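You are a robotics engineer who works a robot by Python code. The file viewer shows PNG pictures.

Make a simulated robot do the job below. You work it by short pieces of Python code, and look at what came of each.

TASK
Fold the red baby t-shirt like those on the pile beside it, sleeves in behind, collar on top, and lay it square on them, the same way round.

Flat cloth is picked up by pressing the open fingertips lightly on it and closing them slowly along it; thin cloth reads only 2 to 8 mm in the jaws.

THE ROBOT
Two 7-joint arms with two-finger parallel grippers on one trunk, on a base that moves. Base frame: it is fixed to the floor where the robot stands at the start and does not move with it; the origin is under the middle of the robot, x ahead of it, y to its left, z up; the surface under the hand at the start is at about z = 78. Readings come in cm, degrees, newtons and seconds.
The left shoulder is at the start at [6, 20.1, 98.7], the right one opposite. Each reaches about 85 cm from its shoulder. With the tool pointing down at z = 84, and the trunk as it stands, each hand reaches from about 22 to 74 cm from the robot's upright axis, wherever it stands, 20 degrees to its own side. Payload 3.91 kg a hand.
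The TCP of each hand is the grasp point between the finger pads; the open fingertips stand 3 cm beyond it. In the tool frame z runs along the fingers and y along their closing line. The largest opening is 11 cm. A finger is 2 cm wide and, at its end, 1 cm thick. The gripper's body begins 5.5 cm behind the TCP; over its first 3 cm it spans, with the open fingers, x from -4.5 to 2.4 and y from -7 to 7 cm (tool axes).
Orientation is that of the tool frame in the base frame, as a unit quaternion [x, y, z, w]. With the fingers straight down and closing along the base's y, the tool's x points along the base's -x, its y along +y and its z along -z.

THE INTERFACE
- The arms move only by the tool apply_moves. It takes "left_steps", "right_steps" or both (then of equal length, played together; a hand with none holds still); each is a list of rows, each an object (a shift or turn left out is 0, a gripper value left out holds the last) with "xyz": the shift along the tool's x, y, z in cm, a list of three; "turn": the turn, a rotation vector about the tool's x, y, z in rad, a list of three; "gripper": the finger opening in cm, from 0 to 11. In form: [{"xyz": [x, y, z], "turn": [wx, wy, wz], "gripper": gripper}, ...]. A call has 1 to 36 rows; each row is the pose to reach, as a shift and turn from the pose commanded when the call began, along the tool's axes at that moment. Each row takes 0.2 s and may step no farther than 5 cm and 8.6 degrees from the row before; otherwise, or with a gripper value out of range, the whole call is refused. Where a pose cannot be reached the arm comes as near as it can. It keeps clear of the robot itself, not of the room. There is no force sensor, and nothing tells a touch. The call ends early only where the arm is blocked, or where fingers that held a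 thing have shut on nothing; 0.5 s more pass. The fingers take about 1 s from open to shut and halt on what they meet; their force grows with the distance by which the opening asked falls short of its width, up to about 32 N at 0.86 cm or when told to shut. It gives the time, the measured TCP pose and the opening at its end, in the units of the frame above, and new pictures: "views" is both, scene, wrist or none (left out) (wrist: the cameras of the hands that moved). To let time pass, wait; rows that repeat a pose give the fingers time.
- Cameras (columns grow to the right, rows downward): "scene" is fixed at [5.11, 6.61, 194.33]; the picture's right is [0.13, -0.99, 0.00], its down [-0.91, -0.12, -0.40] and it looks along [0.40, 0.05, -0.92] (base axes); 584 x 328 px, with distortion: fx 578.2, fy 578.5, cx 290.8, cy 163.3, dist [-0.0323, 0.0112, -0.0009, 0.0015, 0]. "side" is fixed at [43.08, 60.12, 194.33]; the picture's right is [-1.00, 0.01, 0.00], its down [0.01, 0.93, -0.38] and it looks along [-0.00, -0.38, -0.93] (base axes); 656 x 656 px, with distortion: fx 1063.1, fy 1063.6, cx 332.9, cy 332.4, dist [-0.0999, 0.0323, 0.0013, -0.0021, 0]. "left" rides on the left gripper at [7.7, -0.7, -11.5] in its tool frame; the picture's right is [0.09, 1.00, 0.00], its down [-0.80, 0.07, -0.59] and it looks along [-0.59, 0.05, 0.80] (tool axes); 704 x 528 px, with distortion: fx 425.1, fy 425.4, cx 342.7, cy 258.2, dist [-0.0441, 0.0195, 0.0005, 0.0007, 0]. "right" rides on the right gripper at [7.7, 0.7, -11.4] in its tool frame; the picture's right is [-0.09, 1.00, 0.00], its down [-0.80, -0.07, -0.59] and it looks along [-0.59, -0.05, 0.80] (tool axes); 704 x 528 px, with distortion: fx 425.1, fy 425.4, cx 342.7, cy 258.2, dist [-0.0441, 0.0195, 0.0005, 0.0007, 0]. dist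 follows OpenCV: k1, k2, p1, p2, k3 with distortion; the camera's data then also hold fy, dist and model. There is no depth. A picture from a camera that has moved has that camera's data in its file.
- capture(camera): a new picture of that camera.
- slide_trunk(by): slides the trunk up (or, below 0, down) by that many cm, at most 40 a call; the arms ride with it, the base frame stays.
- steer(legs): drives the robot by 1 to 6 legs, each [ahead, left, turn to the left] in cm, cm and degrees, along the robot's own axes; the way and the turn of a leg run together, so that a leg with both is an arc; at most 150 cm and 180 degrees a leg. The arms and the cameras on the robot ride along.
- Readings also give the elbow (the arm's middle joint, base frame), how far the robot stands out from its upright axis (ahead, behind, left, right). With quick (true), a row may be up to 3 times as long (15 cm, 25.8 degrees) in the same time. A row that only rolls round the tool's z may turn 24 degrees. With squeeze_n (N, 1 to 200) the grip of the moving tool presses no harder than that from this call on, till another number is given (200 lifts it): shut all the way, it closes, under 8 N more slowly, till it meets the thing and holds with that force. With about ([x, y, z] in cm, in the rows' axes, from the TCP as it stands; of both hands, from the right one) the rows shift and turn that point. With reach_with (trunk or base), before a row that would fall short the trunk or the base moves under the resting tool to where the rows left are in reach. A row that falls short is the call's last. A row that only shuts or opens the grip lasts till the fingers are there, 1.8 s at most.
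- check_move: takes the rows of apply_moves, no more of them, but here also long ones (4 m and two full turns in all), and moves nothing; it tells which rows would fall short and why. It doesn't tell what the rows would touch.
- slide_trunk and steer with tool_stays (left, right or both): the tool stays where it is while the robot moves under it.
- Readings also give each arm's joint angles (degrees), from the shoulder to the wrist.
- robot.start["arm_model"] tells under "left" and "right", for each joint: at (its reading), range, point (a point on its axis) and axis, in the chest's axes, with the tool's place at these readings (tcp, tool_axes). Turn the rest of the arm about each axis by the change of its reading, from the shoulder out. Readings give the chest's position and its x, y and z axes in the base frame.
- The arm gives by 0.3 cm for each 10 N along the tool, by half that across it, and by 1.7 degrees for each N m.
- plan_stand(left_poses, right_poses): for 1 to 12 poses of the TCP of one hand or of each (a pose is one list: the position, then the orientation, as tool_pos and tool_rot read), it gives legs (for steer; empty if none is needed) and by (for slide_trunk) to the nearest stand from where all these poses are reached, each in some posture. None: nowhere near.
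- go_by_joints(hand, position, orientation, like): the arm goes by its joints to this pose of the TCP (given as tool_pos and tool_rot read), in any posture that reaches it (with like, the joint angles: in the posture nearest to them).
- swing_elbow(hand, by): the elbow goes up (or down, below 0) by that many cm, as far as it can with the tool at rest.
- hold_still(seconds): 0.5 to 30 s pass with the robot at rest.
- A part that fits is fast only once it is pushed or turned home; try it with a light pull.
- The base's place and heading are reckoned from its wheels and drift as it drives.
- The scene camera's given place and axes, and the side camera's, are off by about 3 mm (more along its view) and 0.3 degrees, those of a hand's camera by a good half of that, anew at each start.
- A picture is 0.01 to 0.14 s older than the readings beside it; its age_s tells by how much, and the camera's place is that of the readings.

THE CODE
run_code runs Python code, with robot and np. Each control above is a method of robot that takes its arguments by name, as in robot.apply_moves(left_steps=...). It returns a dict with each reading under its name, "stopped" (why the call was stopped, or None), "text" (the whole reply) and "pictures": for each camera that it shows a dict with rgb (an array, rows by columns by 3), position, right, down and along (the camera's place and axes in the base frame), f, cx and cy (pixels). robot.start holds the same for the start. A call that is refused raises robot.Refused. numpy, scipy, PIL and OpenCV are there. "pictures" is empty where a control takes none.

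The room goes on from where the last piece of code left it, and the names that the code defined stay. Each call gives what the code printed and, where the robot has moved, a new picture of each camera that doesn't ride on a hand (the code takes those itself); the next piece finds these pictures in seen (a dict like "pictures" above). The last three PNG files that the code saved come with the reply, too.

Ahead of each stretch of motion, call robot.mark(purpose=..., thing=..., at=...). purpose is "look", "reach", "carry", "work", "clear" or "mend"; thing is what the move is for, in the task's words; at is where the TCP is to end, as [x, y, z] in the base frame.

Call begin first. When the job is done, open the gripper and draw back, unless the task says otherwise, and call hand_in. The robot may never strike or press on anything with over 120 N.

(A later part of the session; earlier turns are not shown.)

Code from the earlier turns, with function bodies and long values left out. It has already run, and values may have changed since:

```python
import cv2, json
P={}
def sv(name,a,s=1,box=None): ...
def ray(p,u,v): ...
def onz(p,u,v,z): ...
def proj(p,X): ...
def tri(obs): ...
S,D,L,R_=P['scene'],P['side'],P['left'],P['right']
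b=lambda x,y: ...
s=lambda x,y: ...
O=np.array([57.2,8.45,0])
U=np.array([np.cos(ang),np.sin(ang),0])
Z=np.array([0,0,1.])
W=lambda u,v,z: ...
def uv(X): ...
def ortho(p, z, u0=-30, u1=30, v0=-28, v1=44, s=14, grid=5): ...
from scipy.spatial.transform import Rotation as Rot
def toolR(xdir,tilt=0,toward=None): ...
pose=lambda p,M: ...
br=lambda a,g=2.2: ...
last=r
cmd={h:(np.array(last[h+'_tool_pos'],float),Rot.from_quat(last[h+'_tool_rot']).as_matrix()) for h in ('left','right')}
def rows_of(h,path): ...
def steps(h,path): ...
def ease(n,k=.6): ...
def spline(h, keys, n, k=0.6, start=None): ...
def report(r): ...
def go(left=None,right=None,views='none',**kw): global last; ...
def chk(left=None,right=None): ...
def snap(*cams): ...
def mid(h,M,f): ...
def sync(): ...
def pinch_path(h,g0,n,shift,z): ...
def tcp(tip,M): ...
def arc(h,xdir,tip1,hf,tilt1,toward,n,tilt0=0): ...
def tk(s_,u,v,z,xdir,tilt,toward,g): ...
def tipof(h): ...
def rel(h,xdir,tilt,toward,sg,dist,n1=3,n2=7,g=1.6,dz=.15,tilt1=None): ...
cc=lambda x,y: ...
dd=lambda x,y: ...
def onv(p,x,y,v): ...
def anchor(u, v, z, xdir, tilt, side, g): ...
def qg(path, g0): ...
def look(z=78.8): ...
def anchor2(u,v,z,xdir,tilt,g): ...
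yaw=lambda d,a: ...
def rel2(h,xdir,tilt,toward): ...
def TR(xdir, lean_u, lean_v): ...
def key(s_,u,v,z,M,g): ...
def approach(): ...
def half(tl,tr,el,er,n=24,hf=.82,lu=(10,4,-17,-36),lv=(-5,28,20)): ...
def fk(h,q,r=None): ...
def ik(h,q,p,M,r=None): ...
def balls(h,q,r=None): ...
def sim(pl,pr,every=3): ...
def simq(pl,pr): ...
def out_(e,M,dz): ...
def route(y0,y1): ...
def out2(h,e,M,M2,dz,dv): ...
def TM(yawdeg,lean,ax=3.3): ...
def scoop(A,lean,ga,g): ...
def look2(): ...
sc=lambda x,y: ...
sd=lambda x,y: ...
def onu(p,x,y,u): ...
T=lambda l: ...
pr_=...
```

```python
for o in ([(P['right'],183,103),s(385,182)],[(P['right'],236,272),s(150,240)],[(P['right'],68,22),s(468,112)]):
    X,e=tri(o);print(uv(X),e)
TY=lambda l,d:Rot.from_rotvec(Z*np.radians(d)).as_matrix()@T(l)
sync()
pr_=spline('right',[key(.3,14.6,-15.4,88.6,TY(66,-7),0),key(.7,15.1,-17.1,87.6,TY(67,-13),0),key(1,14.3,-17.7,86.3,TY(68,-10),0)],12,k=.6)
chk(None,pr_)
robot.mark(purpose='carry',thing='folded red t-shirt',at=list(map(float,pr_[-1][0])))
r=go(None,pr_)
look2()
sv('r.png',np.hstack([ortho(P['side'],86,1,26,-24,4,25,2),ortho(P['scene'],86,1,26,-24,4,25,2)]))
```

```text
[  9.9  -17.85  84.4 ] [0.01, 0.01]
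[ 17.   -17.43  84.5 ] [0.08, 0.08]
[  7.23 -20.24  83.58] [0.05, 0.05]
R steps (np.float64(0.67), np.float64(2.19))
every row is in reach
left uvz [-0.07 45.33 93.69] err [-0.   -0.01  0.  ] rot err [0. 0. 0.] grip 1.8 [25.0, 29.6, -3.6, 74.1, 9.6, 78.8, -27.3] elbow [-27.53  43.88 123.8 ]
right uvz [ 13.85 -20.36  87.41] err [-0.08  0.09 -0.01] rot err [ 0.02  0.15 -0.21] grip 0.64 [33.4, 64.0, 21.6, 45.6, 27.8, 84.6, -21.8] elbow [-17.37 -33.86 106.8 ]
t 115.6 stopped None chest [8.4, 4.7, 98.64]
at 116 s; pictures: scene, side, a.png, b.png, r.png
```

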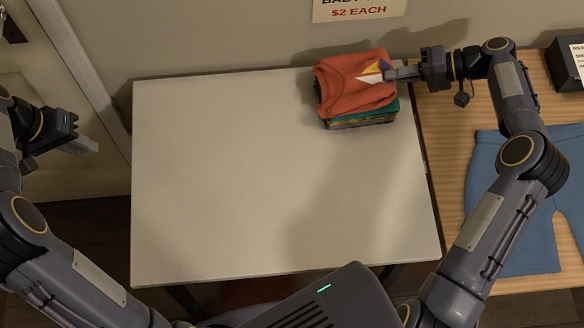

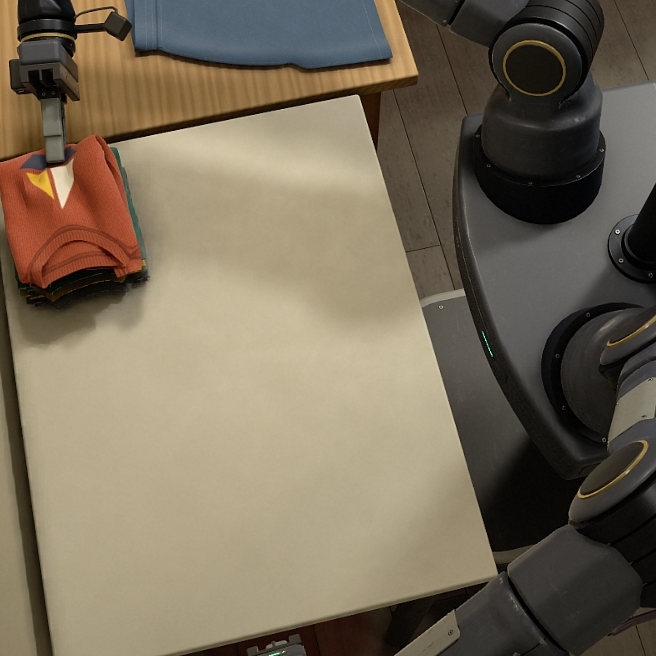

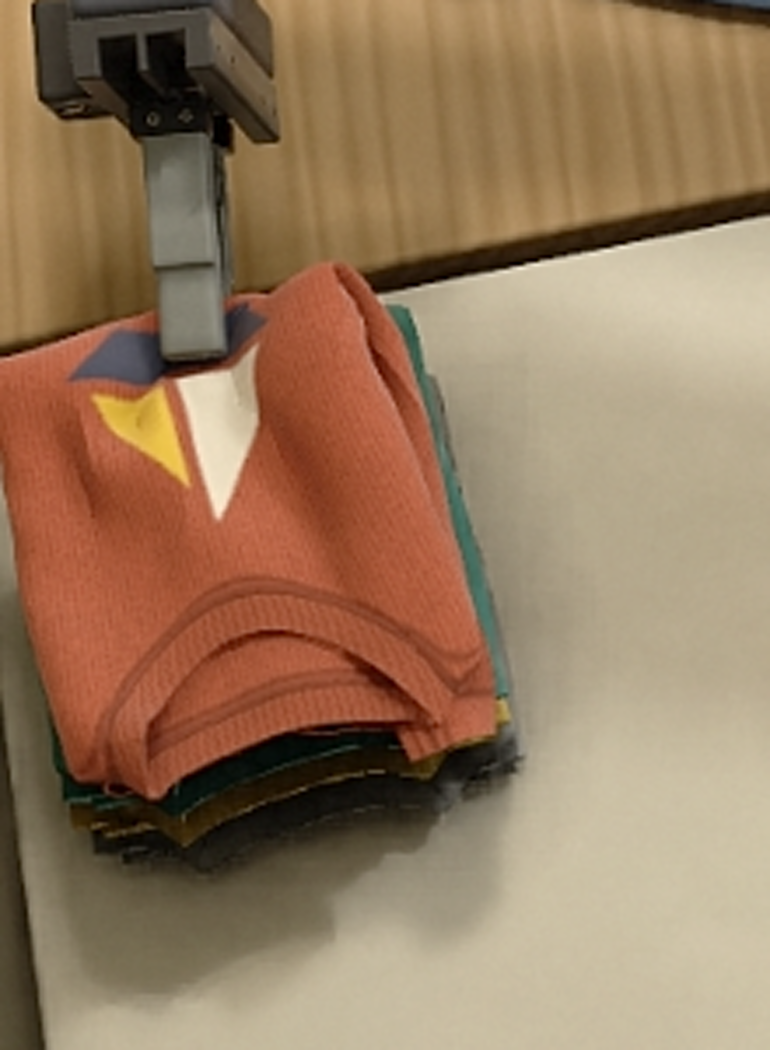

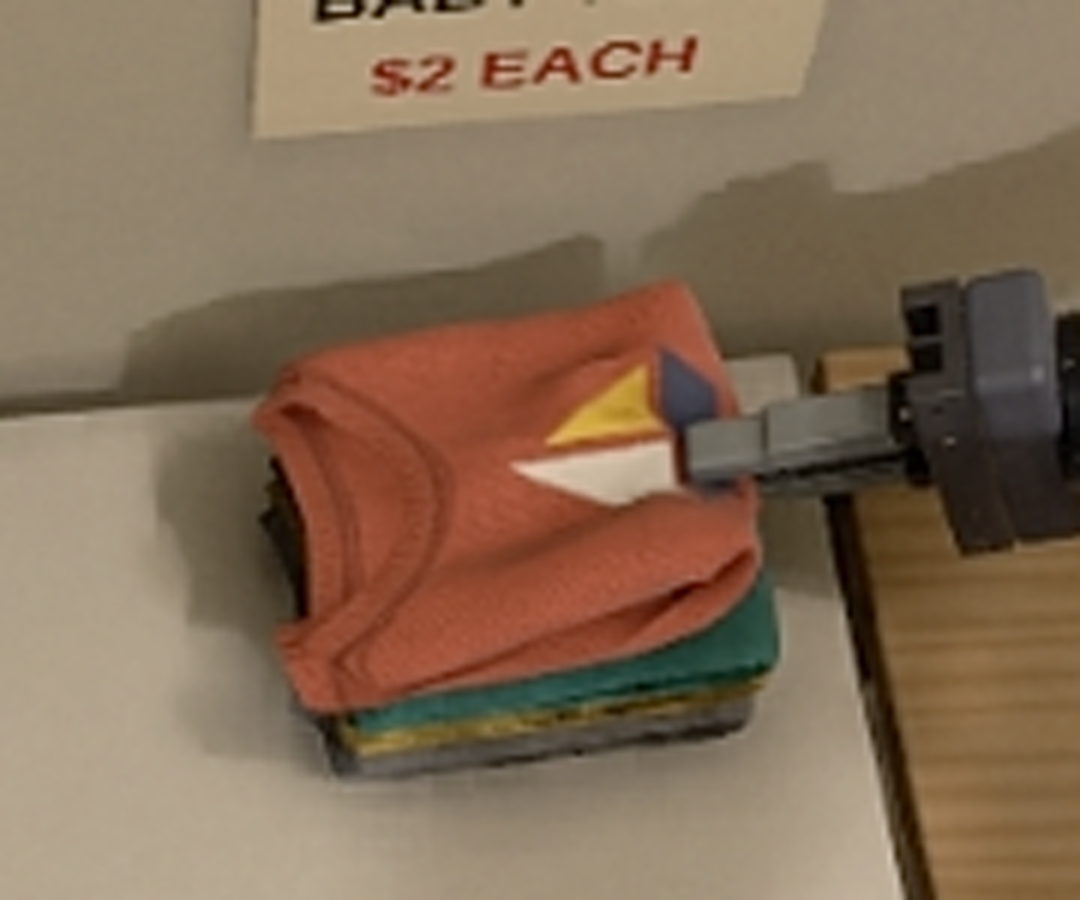

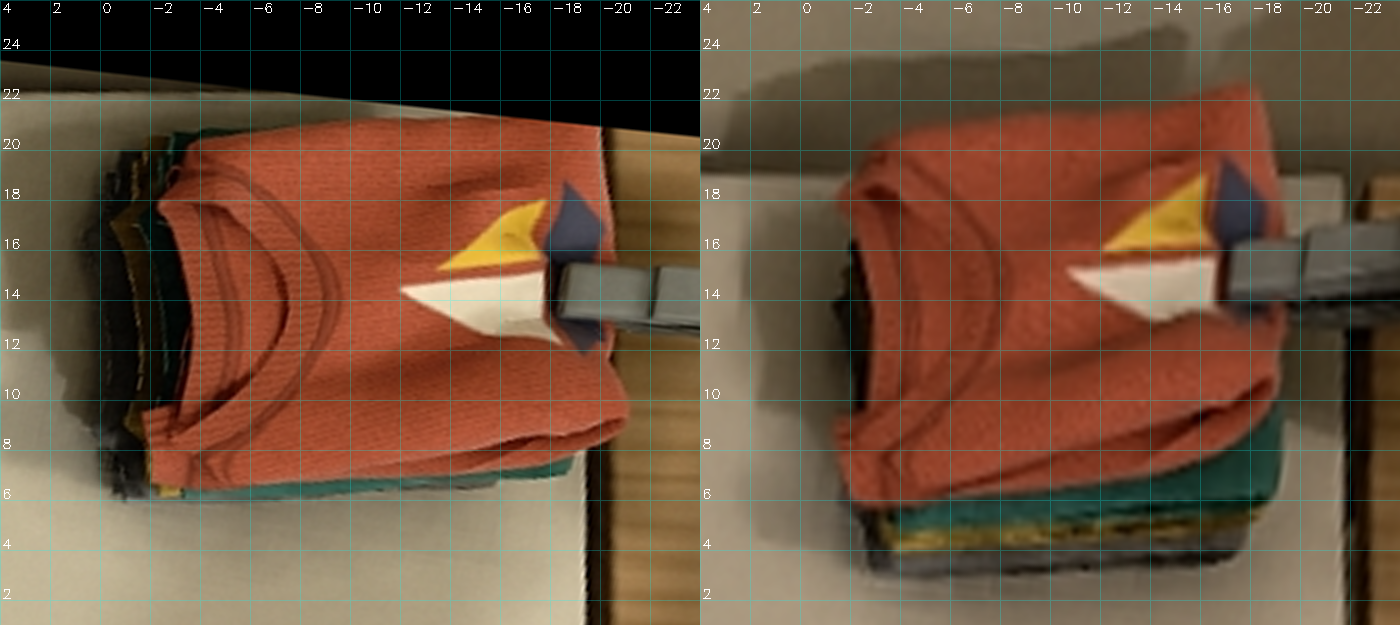

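```python
for n_,o in dict(col_far=[sc(251,417),sd(160,799)],hem_near_in=[sc(275,632),sd(412,763)],hem_near=[sc(305,708),sd(497,733)],sh_far=[sc(287,368),sd(78,783)],neck=[sc(440,490),sd(260,594)],sail=[sc(510,466),sd(219,522)],nose_near=[sc(752,548),sd(335,264)],nose_far=[sc(684,282),sd(-8,358)]).items():
    X,e=tri(o);print(n_,uv(X),e)
sv('r.png',br(P['right']['rgb'],1.3)[:360],1.5)
```

```text
col_far [17.29 -1.42 87.46] [0.1, 0.1]
hem_near_in [ 9.37 -1.53 85.8 ] [0.2, 0.2]
hem_near [ 6.58 -2.32 85.1 ] [0.2, 0.2]
sh_far [19.98 -3.11 86.42] [0.14, 0.14]
neck [13.13 -7.67 88.09] [0.02, 0.02]
sail [ 13.95 -10.39  88.22] [0.18, 0.18]
nose_near [  8.63 -17.91  90.23] [0.17, 0.17]
nose_far [ 20.29 -17.52  89.53] [0.19, 0.19]
at 116 s; pictures: r.png
```

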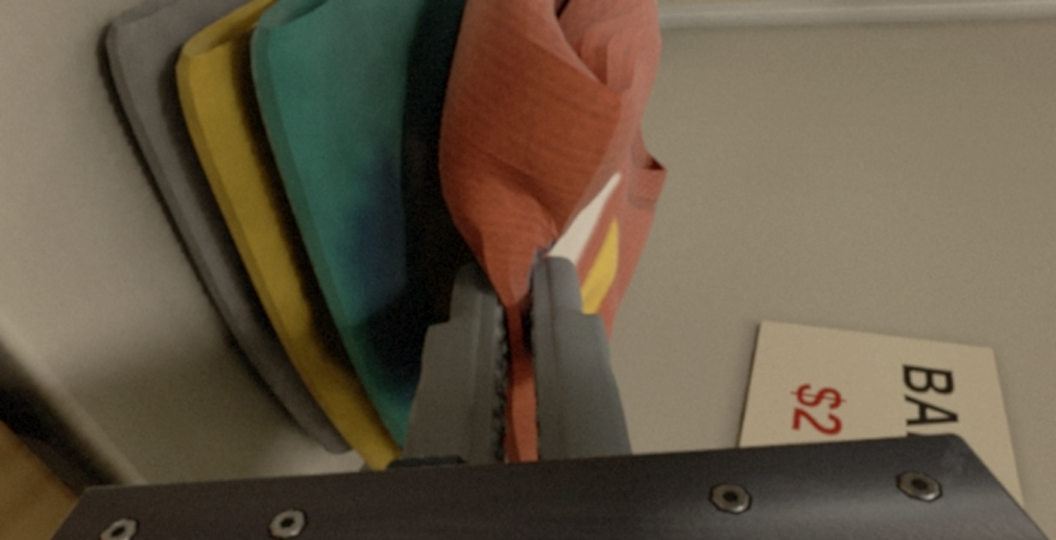

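```python
sync()
Mf=TY(68,-9)
pr_=spline('right',[key(1,14.0,-18.3,86.2,Mf,0)],3,k=.8)
robot.mark(purpose='carry',thing='folded red t-shirt',at=list(map(float,pr_[-1][0])))
rel_=[key(0,14,-18.3,86.35,Mf,1.2)[1:],key(0,14,-18.3,86.5,Mf,2.0)[1:],key(0,14,-18.3,86.6,Mf,2.6)[1:],key(0,14,-18.4,86.6,Mf,2.6)[1:]]
rel_+=spline('right',[key(.6,13.4,-22.6,86.5,TY(66,-9),2.6),key(1,12.2,-25,89.5,TY(56,-12),2.6)],11,start=rel_[-1],k=.5)
chk(None,pr_+rel_);sim(None,pr_+rel_,4)
```

```text
R steps (np.float64(1.13), np.float64(2.75))
every row is in reach
0 gap 29.3 up/up wall 7.7 err 0.00 [ 25.  30.  -4.  74.  10.  79. -27.] [ 33.  64.  21.  45.  28.  85. -22.]
4 gap 29.3 up/up wall 7.7 err 0.00 [ 25.  30.  -4.  74.  10.  79. -27.] [ 33.  65.  21.  43.  27.  87. -22.]
8 gap 29.3 up/up wall 7.7 err 0.01 [ 25.  30.  -4.  74.  10.  79. -27.] [ 34.  65.  21.  41.  27.  89. -21.]
12 gap 29.3 up/up wall 8.2 err 0.01 [ 25.  30.  -4.  74.  10.  79. -27.] [ 35.  66.  20.  36.  26.  93. -21.]
16 gap 29.3 up/up wall 9.6 err 0.02 [ 25.  30.  -4.  74.  10.  79. -27.] [ 35.  57.  17.  43.  22.  89. -19.]
17 gap 29.3 up/up wall 9.8 err 0.01 [ 25.  30.  -4.  74.  10.  79. -27.] [ 34.  56.  17.  44.  22.  89. -18.]
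at 116 s; pictures: scene, side
```

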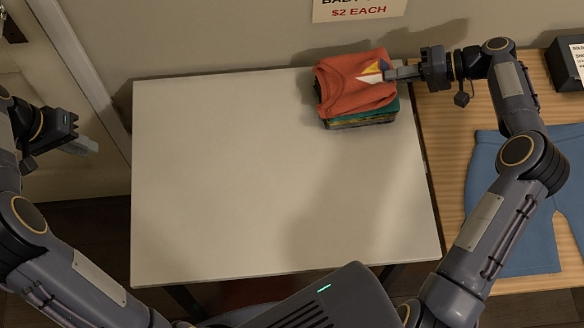

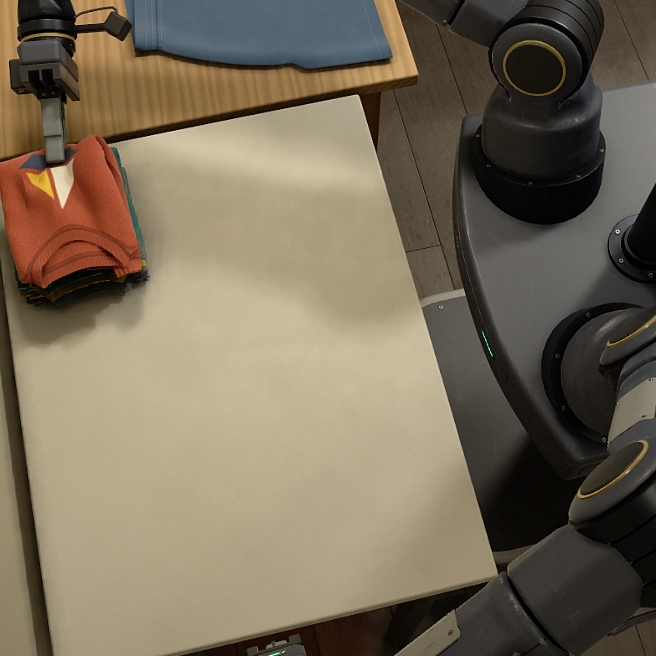

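```python
def lowf(Ap,M,ga,g):
    c=M[:,1]*np.sign(M[2,1]);return (tcp(Ap+ga/2*c,M),M,g)
Ap=W(14.0,-18.4,85.65)
pr_=spline('right',[(1,*lowf(Ap+.2*Z,Mf,.64,0))],3,k=.8)
r=go(None,pr_)
rel_=[lowf(Ap+.1*Z,Mf,1.4,0),lowf(Ap,Mf,2.4,1.4),lowf(Ap,Mf,3.4,2.4),lowf(Ap,Mf,4.4,3.4),lowf(Ap,Mf,4.4,4.4),lowf(Ap,Mf,4.4,4.4)]
rel_+=spline('right',[(.55,*lowf(W(13.4,-22.8,85.4),TY(67,-9),4.4,4.4)),(1,*lowf(W(12,-26,88.5),TY(58,-12),4.4,4.4))],11,start=rel_[-1],k=.5)
chk(None,rel_)
robot.mark(purpose='clear',thing='folded red t-shirt',at=list(map(float,rel_[-1][0])))
r=go(None,rel_)
look2()
```

```text
left uvz [-0.07 45.32 93.69] err [-0.   -0.01  0.  ] rot err [0. 0. 0.] grip 1.8 [25.0, 29.6, -3.6, 74.1, 9.6, 78.8, -27.3] elbow [-27.53  43.88 123.8 ]
right uvz [ 13.71 -21.01  87.24] err [ 0.01  0.04 -0.03] rot err [ 0.07  0.37 -0.09] grip 0.64 [33.4, 65.0, 21.3, 43.3, 27.2, 87.0, -21.8] elbow [-17.17 -33.9  106.3 ]
t 116.5 stopped None chest [8.41, 4.7, 98.64]
R steps (np.float64(1.07), np.float64(2.4))
every row is in reach
left uvz [-0.07 45.32 93.69] err [-0.   -0.01  0.  ] rot err [0. 0. 0.] grip 1.8 [25.0, 29.7, -3.6, 74.1, 9.6, 78.8, -27.3] elbow [-27.43  43.85 123.8 ]
right uvz [ 11.83 -27.42  91.87] err [ 0.08 -0.07 -0.09] rot err [0.3  0.08 0.01] grip 4.36 [35.0, 56.2, 17.8, 43.0, 23.1, 90.2, -18.3] elbow [-19.7  -34.67 110.8 ]
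t 120.4 stopped None chest [8.4, 4.69, 98.64]
at 120 s; pictures: scene, side, r.png, a.png, b.png
```

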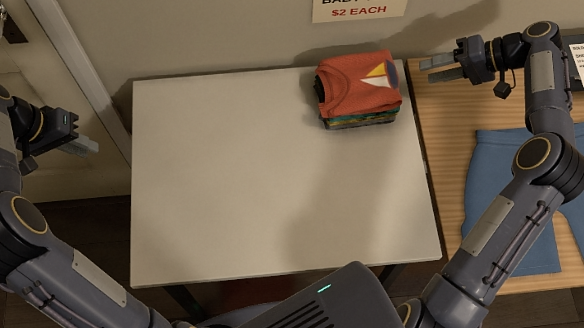

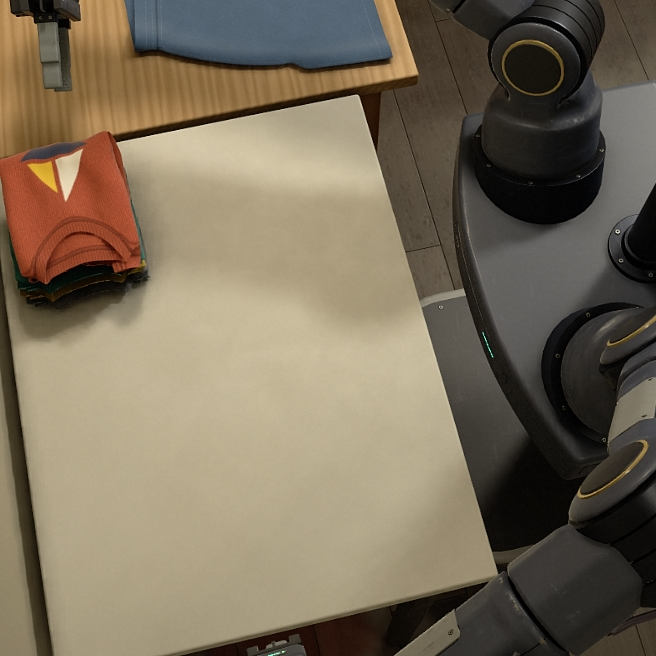

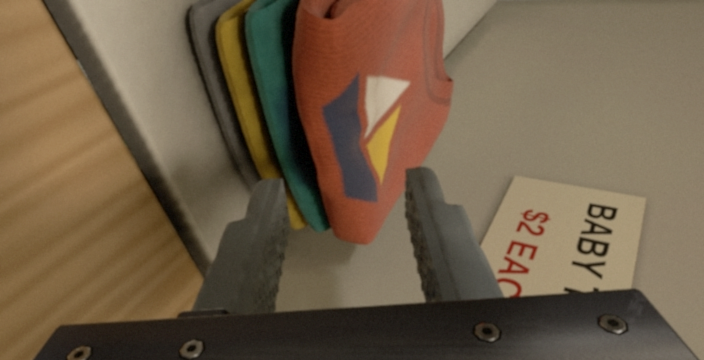

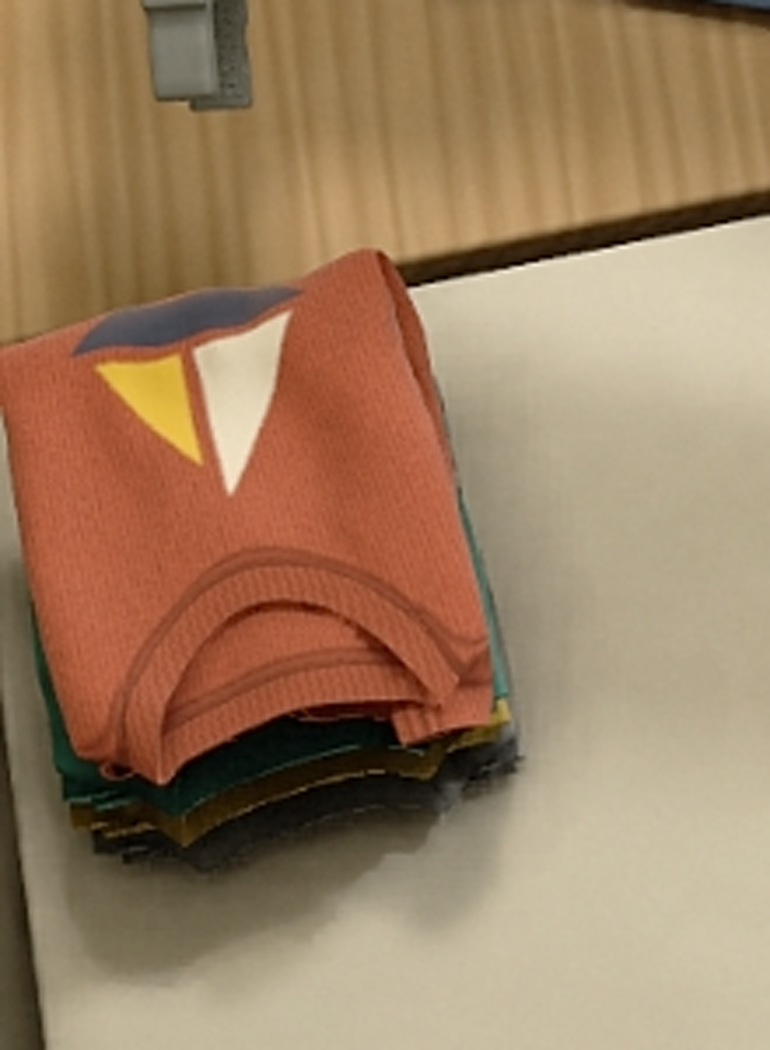

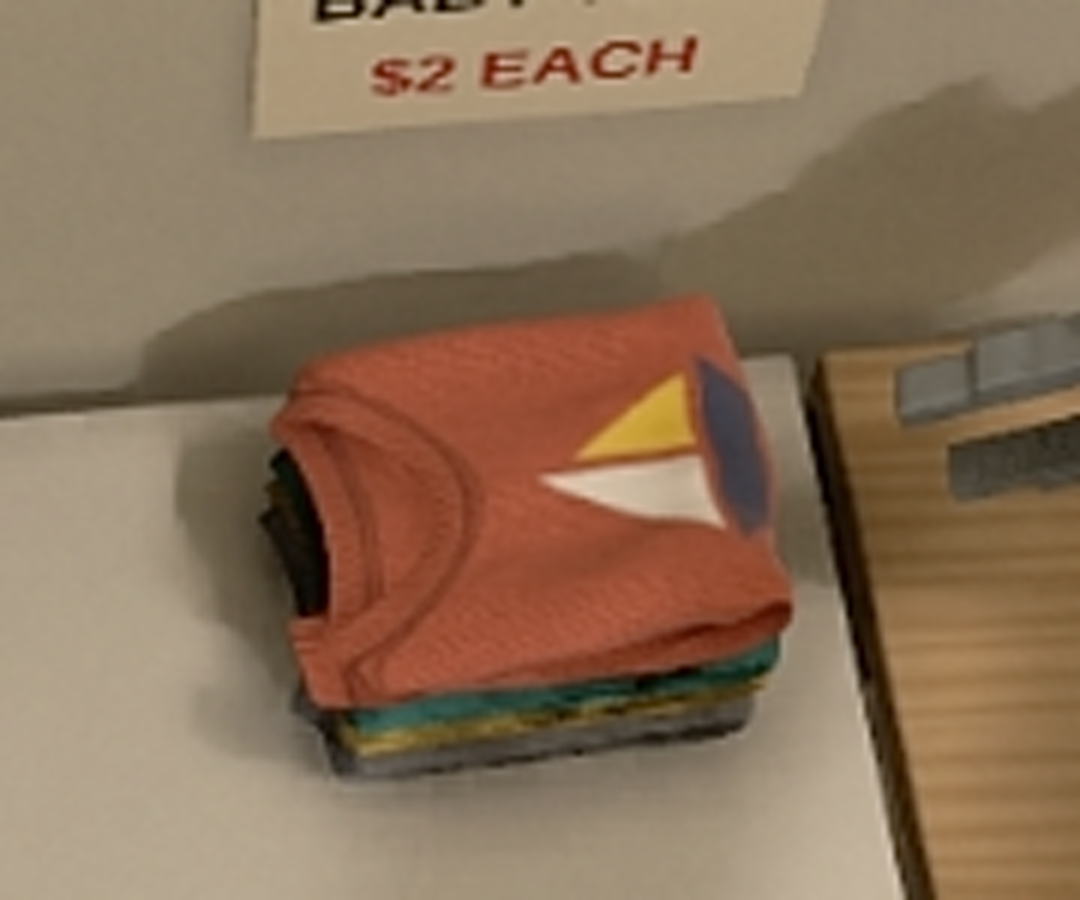

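```python
for n_,o in dict(col_far=[sc(270,428),sd(165,783)],col_near=[sc(325,655),sd(445,712)],hem_near=[sc(315,703),sd(493,720)],sh_far=[sc(300,368),sd(78,762)],neck=[sc(468,500),sd(268,563)],sail=[sc(540,478),sd(230,497),(P['right'],411,82)],sail2=[sc(724,527),sd(291,310),(P['right'],367,76)],nose_near=[sc(790,608),sd(378,251)],nose_far=[sc(708,296),sd(-3,350),(P['right'],362,243)]).items():
    X,e=tri(o);print(n_,uv(X),e)
print('pile: collar tips (17.5,-2.8) (9.1,-3.1); fold corners (7.2,-20.2) (20.9,-19.7); width 6.3..21.4; top z 84.4')
d=np.abs(P['side']['rgb'].astype(int)-D['rgb'].astype(int)).sum(2)
sv('a.png',np.hstack([cv2.resize(br(x['rgb'],1.3)[110:330,0:180],None,fx=3.5,fy=3.5,interpolation=cv2.INTER_CUBIC) for x in (D,P['side'])]))
sv('b.png',br(P['right']['rgb'],1.3),3,(170,0,480,260))
```

```text
col_far [17.12 -2.14 86.97] [0.15, 0.15]
col_near [ 8.1  -3.11 85.96] [0.1, 0.1]
hem_near [ 6.61 -2.67 85.37] [0.2, 0.2]
sh_far [19.77 -3.59 86.78] [0.22, 0.22]
neck [12.67 -8.66 88.11] [0.09, 0.09]
sail [ 13.75 -11.7   87.25] [0.26, 0.25, 0.11]
sail2 [ 10.72 -17.87  87.91] [0.33, 0.3, 0.13]
nose_near [  7.32 -19.42  88.19] [0.24, 0.24]
nose_far [ 20.91 -19.25  86.96] [0.5, 0.42, 0.26]
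pile: collar tips (17.5,-2.8) (9.1,-3.1); fold corners (7.2,-20.2) (20.9,-19.7); width 6.3..21.4; top z 84.4
at 120 s; pictures: a.png, b.png
```

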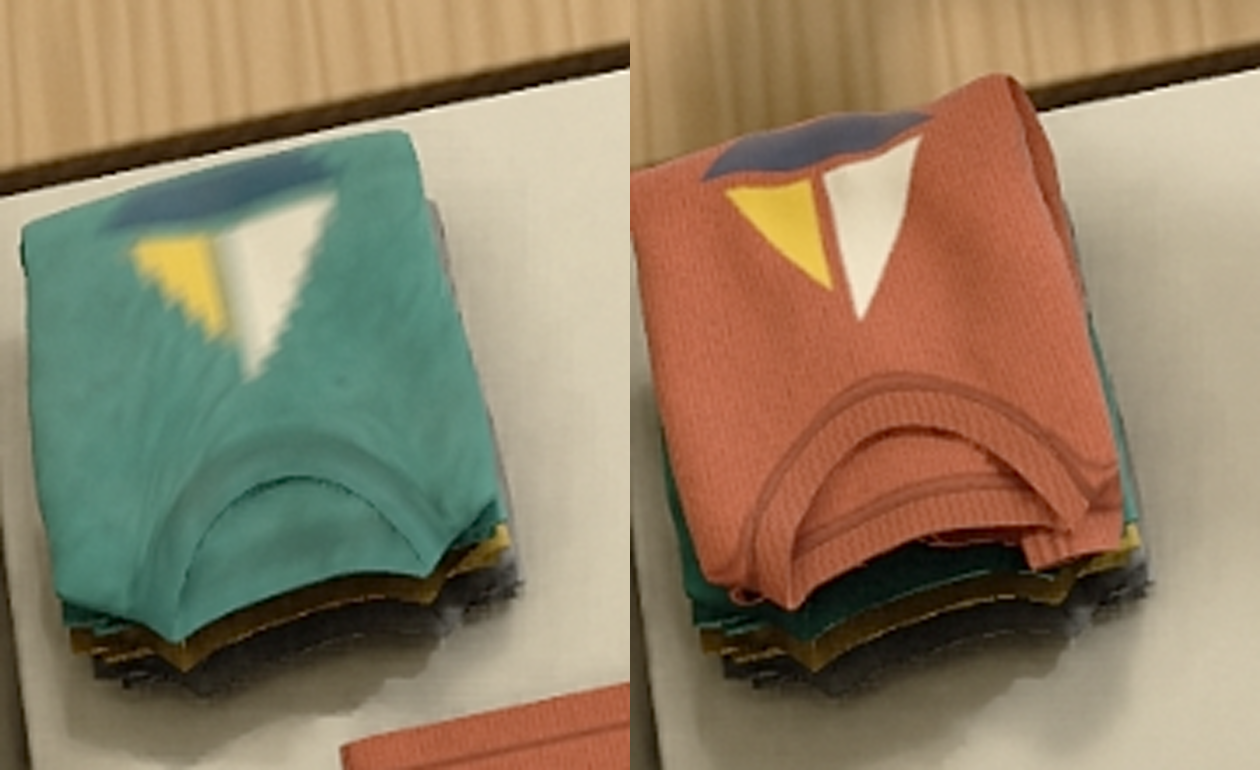

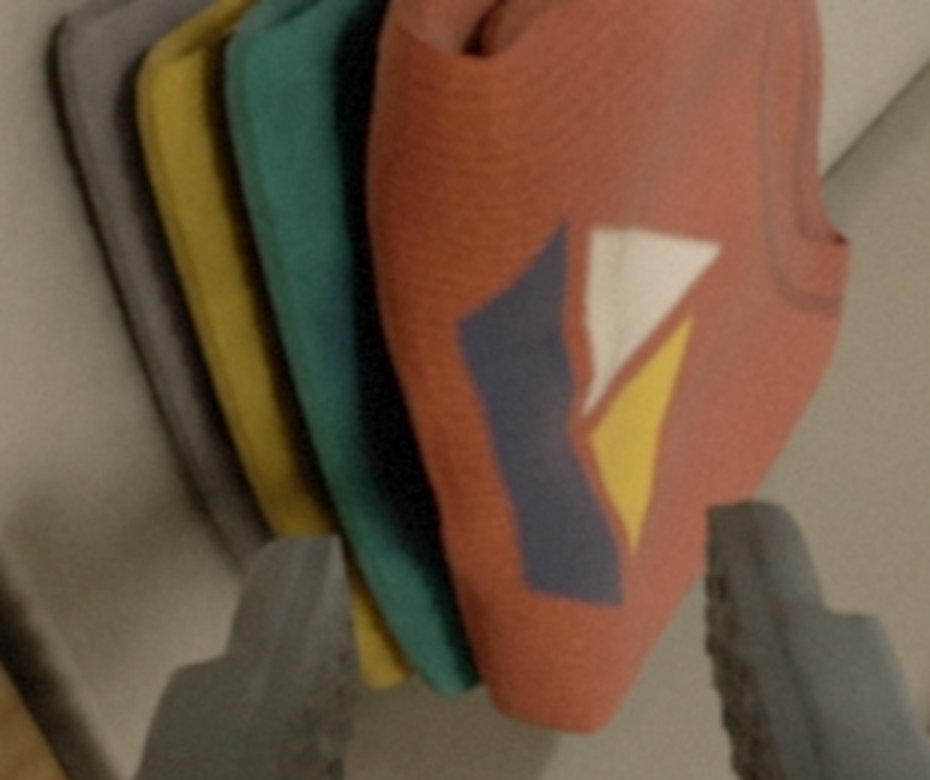

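```python
sync()
pr_=spline('right',[key(1,2,-27,100,TY(38,-12),11)],10,k=.8)
pl_=spline('left',[(1,cmd['left'][0]+3*Z-3*U,cmd['left'][1],11)],10,k=.8)
pl_=qg(pl_,1.8);pr_=qg(pr_,4.4)
chk(pl_,pr_)
robot.mark(purpose='clear',thing='folded red t-shirt on the pile',at=list(map(float,pr_[-1][0])))
prev=P['side']['rgb'].copy()
r=go(pl_,pr_)
look2()
print('change at the pile',np.abs(P['side']['rgb'][135:300,0:150].astype(int)-prev[135:300,0:150]).mean())
```

```text
L steps (np.float64(0.61), np.float64(0.0))
R steps (np.float64(2.1), np.float64(2.92))
every row is in reach
left uvz [-3.15 45.3  96.73] err [-0.08 -0.02  0.04] rot err [0.11 0.02 0.  ] grip 10.96 [25.2, 23.1, -3.8, 78.6, 9.2, 80.8, -27.4] elbow [-30.66  43.15 125.9 ]
right uvz [  1.67 -28.83 102.41] err [-0.02 -0.01  0.05] rot err [-0.06  0.16 -0.01] grip 10.96 [32.7, 27.3, 12.8, 66.2, 12.5, 88.0, -14.0] elbow [-29.7  -31.28 124.  ]
t 122.8 stopped None chest [8.35, 4.69, 98.64]
change at the pile 13.328390572390573
at 123 s; pictures: scene, side, r.png, a.png, b.png
```

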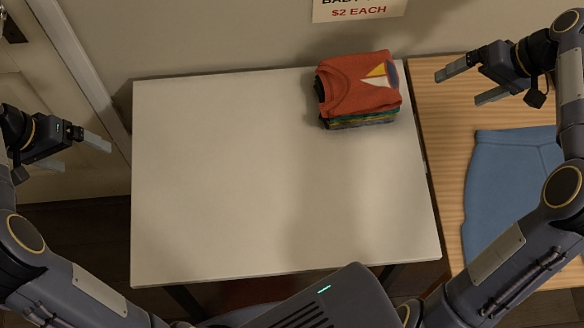

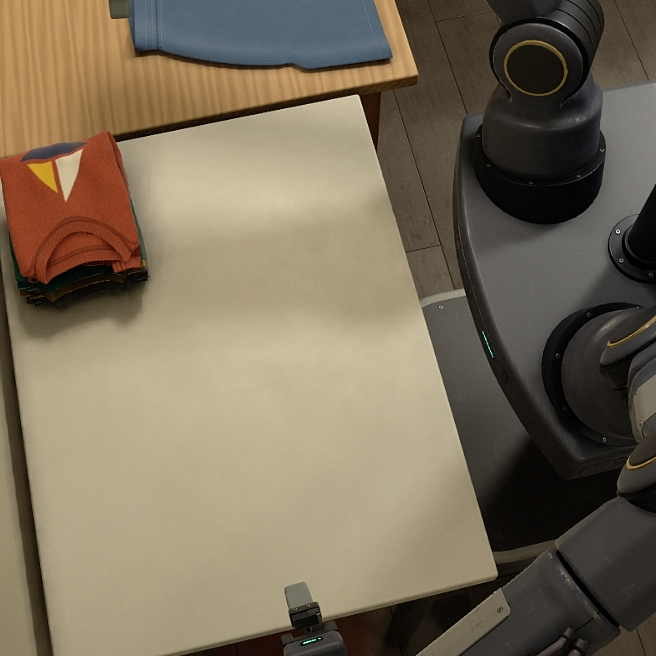

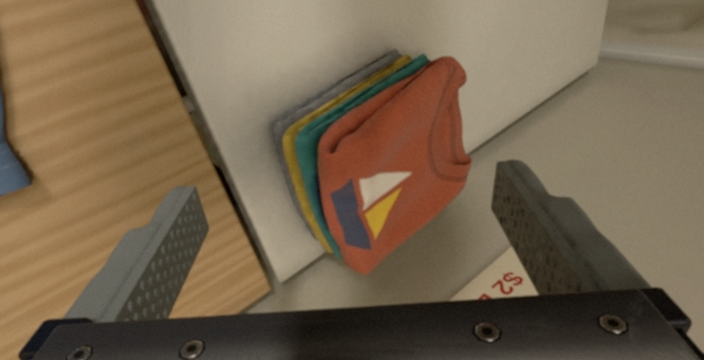

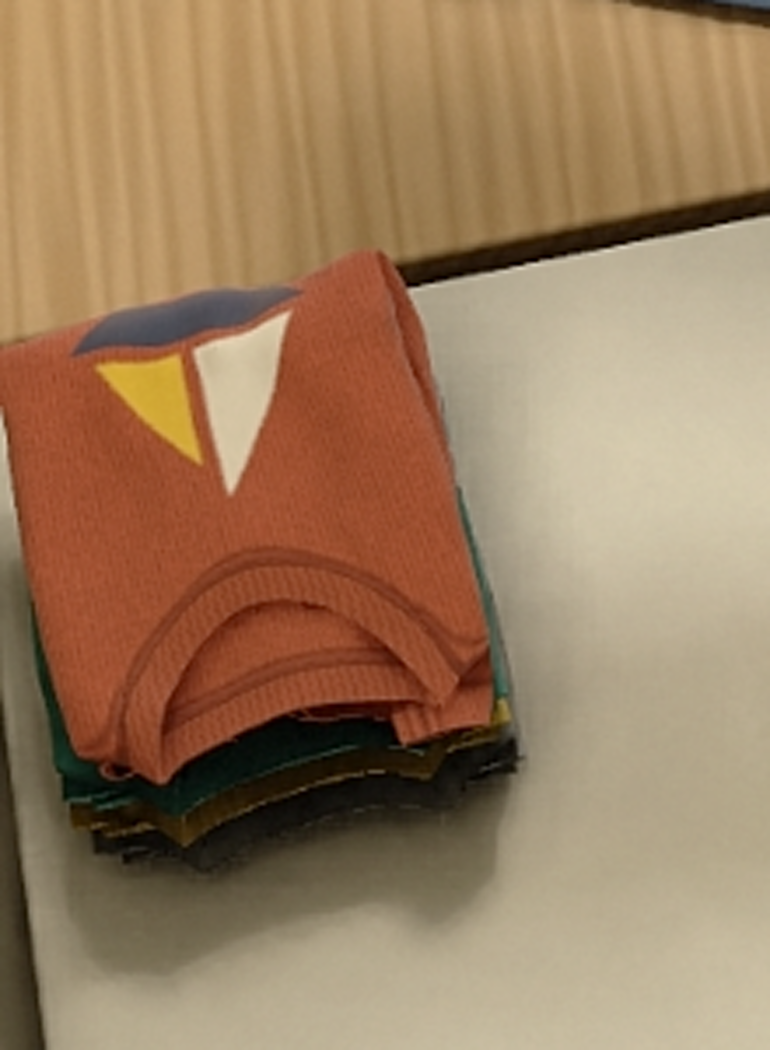

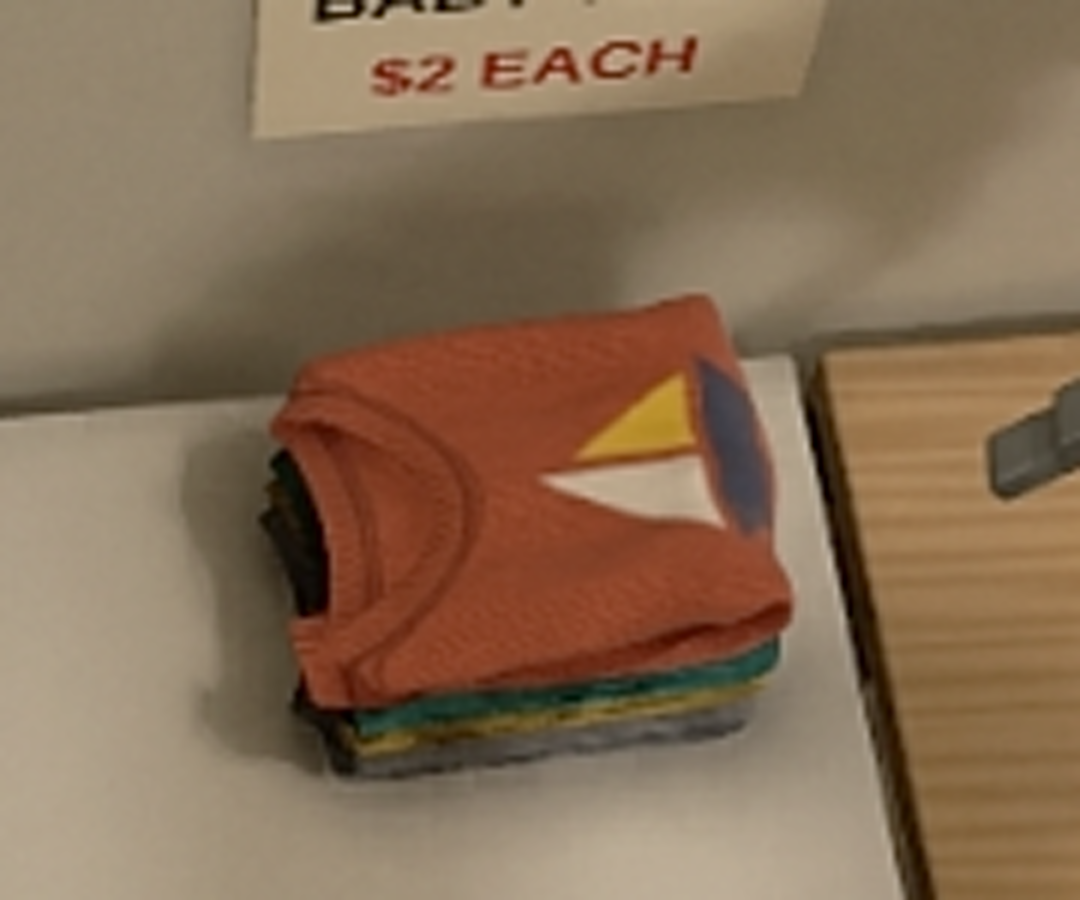

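Request:
hand_in()

```text
Handed in.
```

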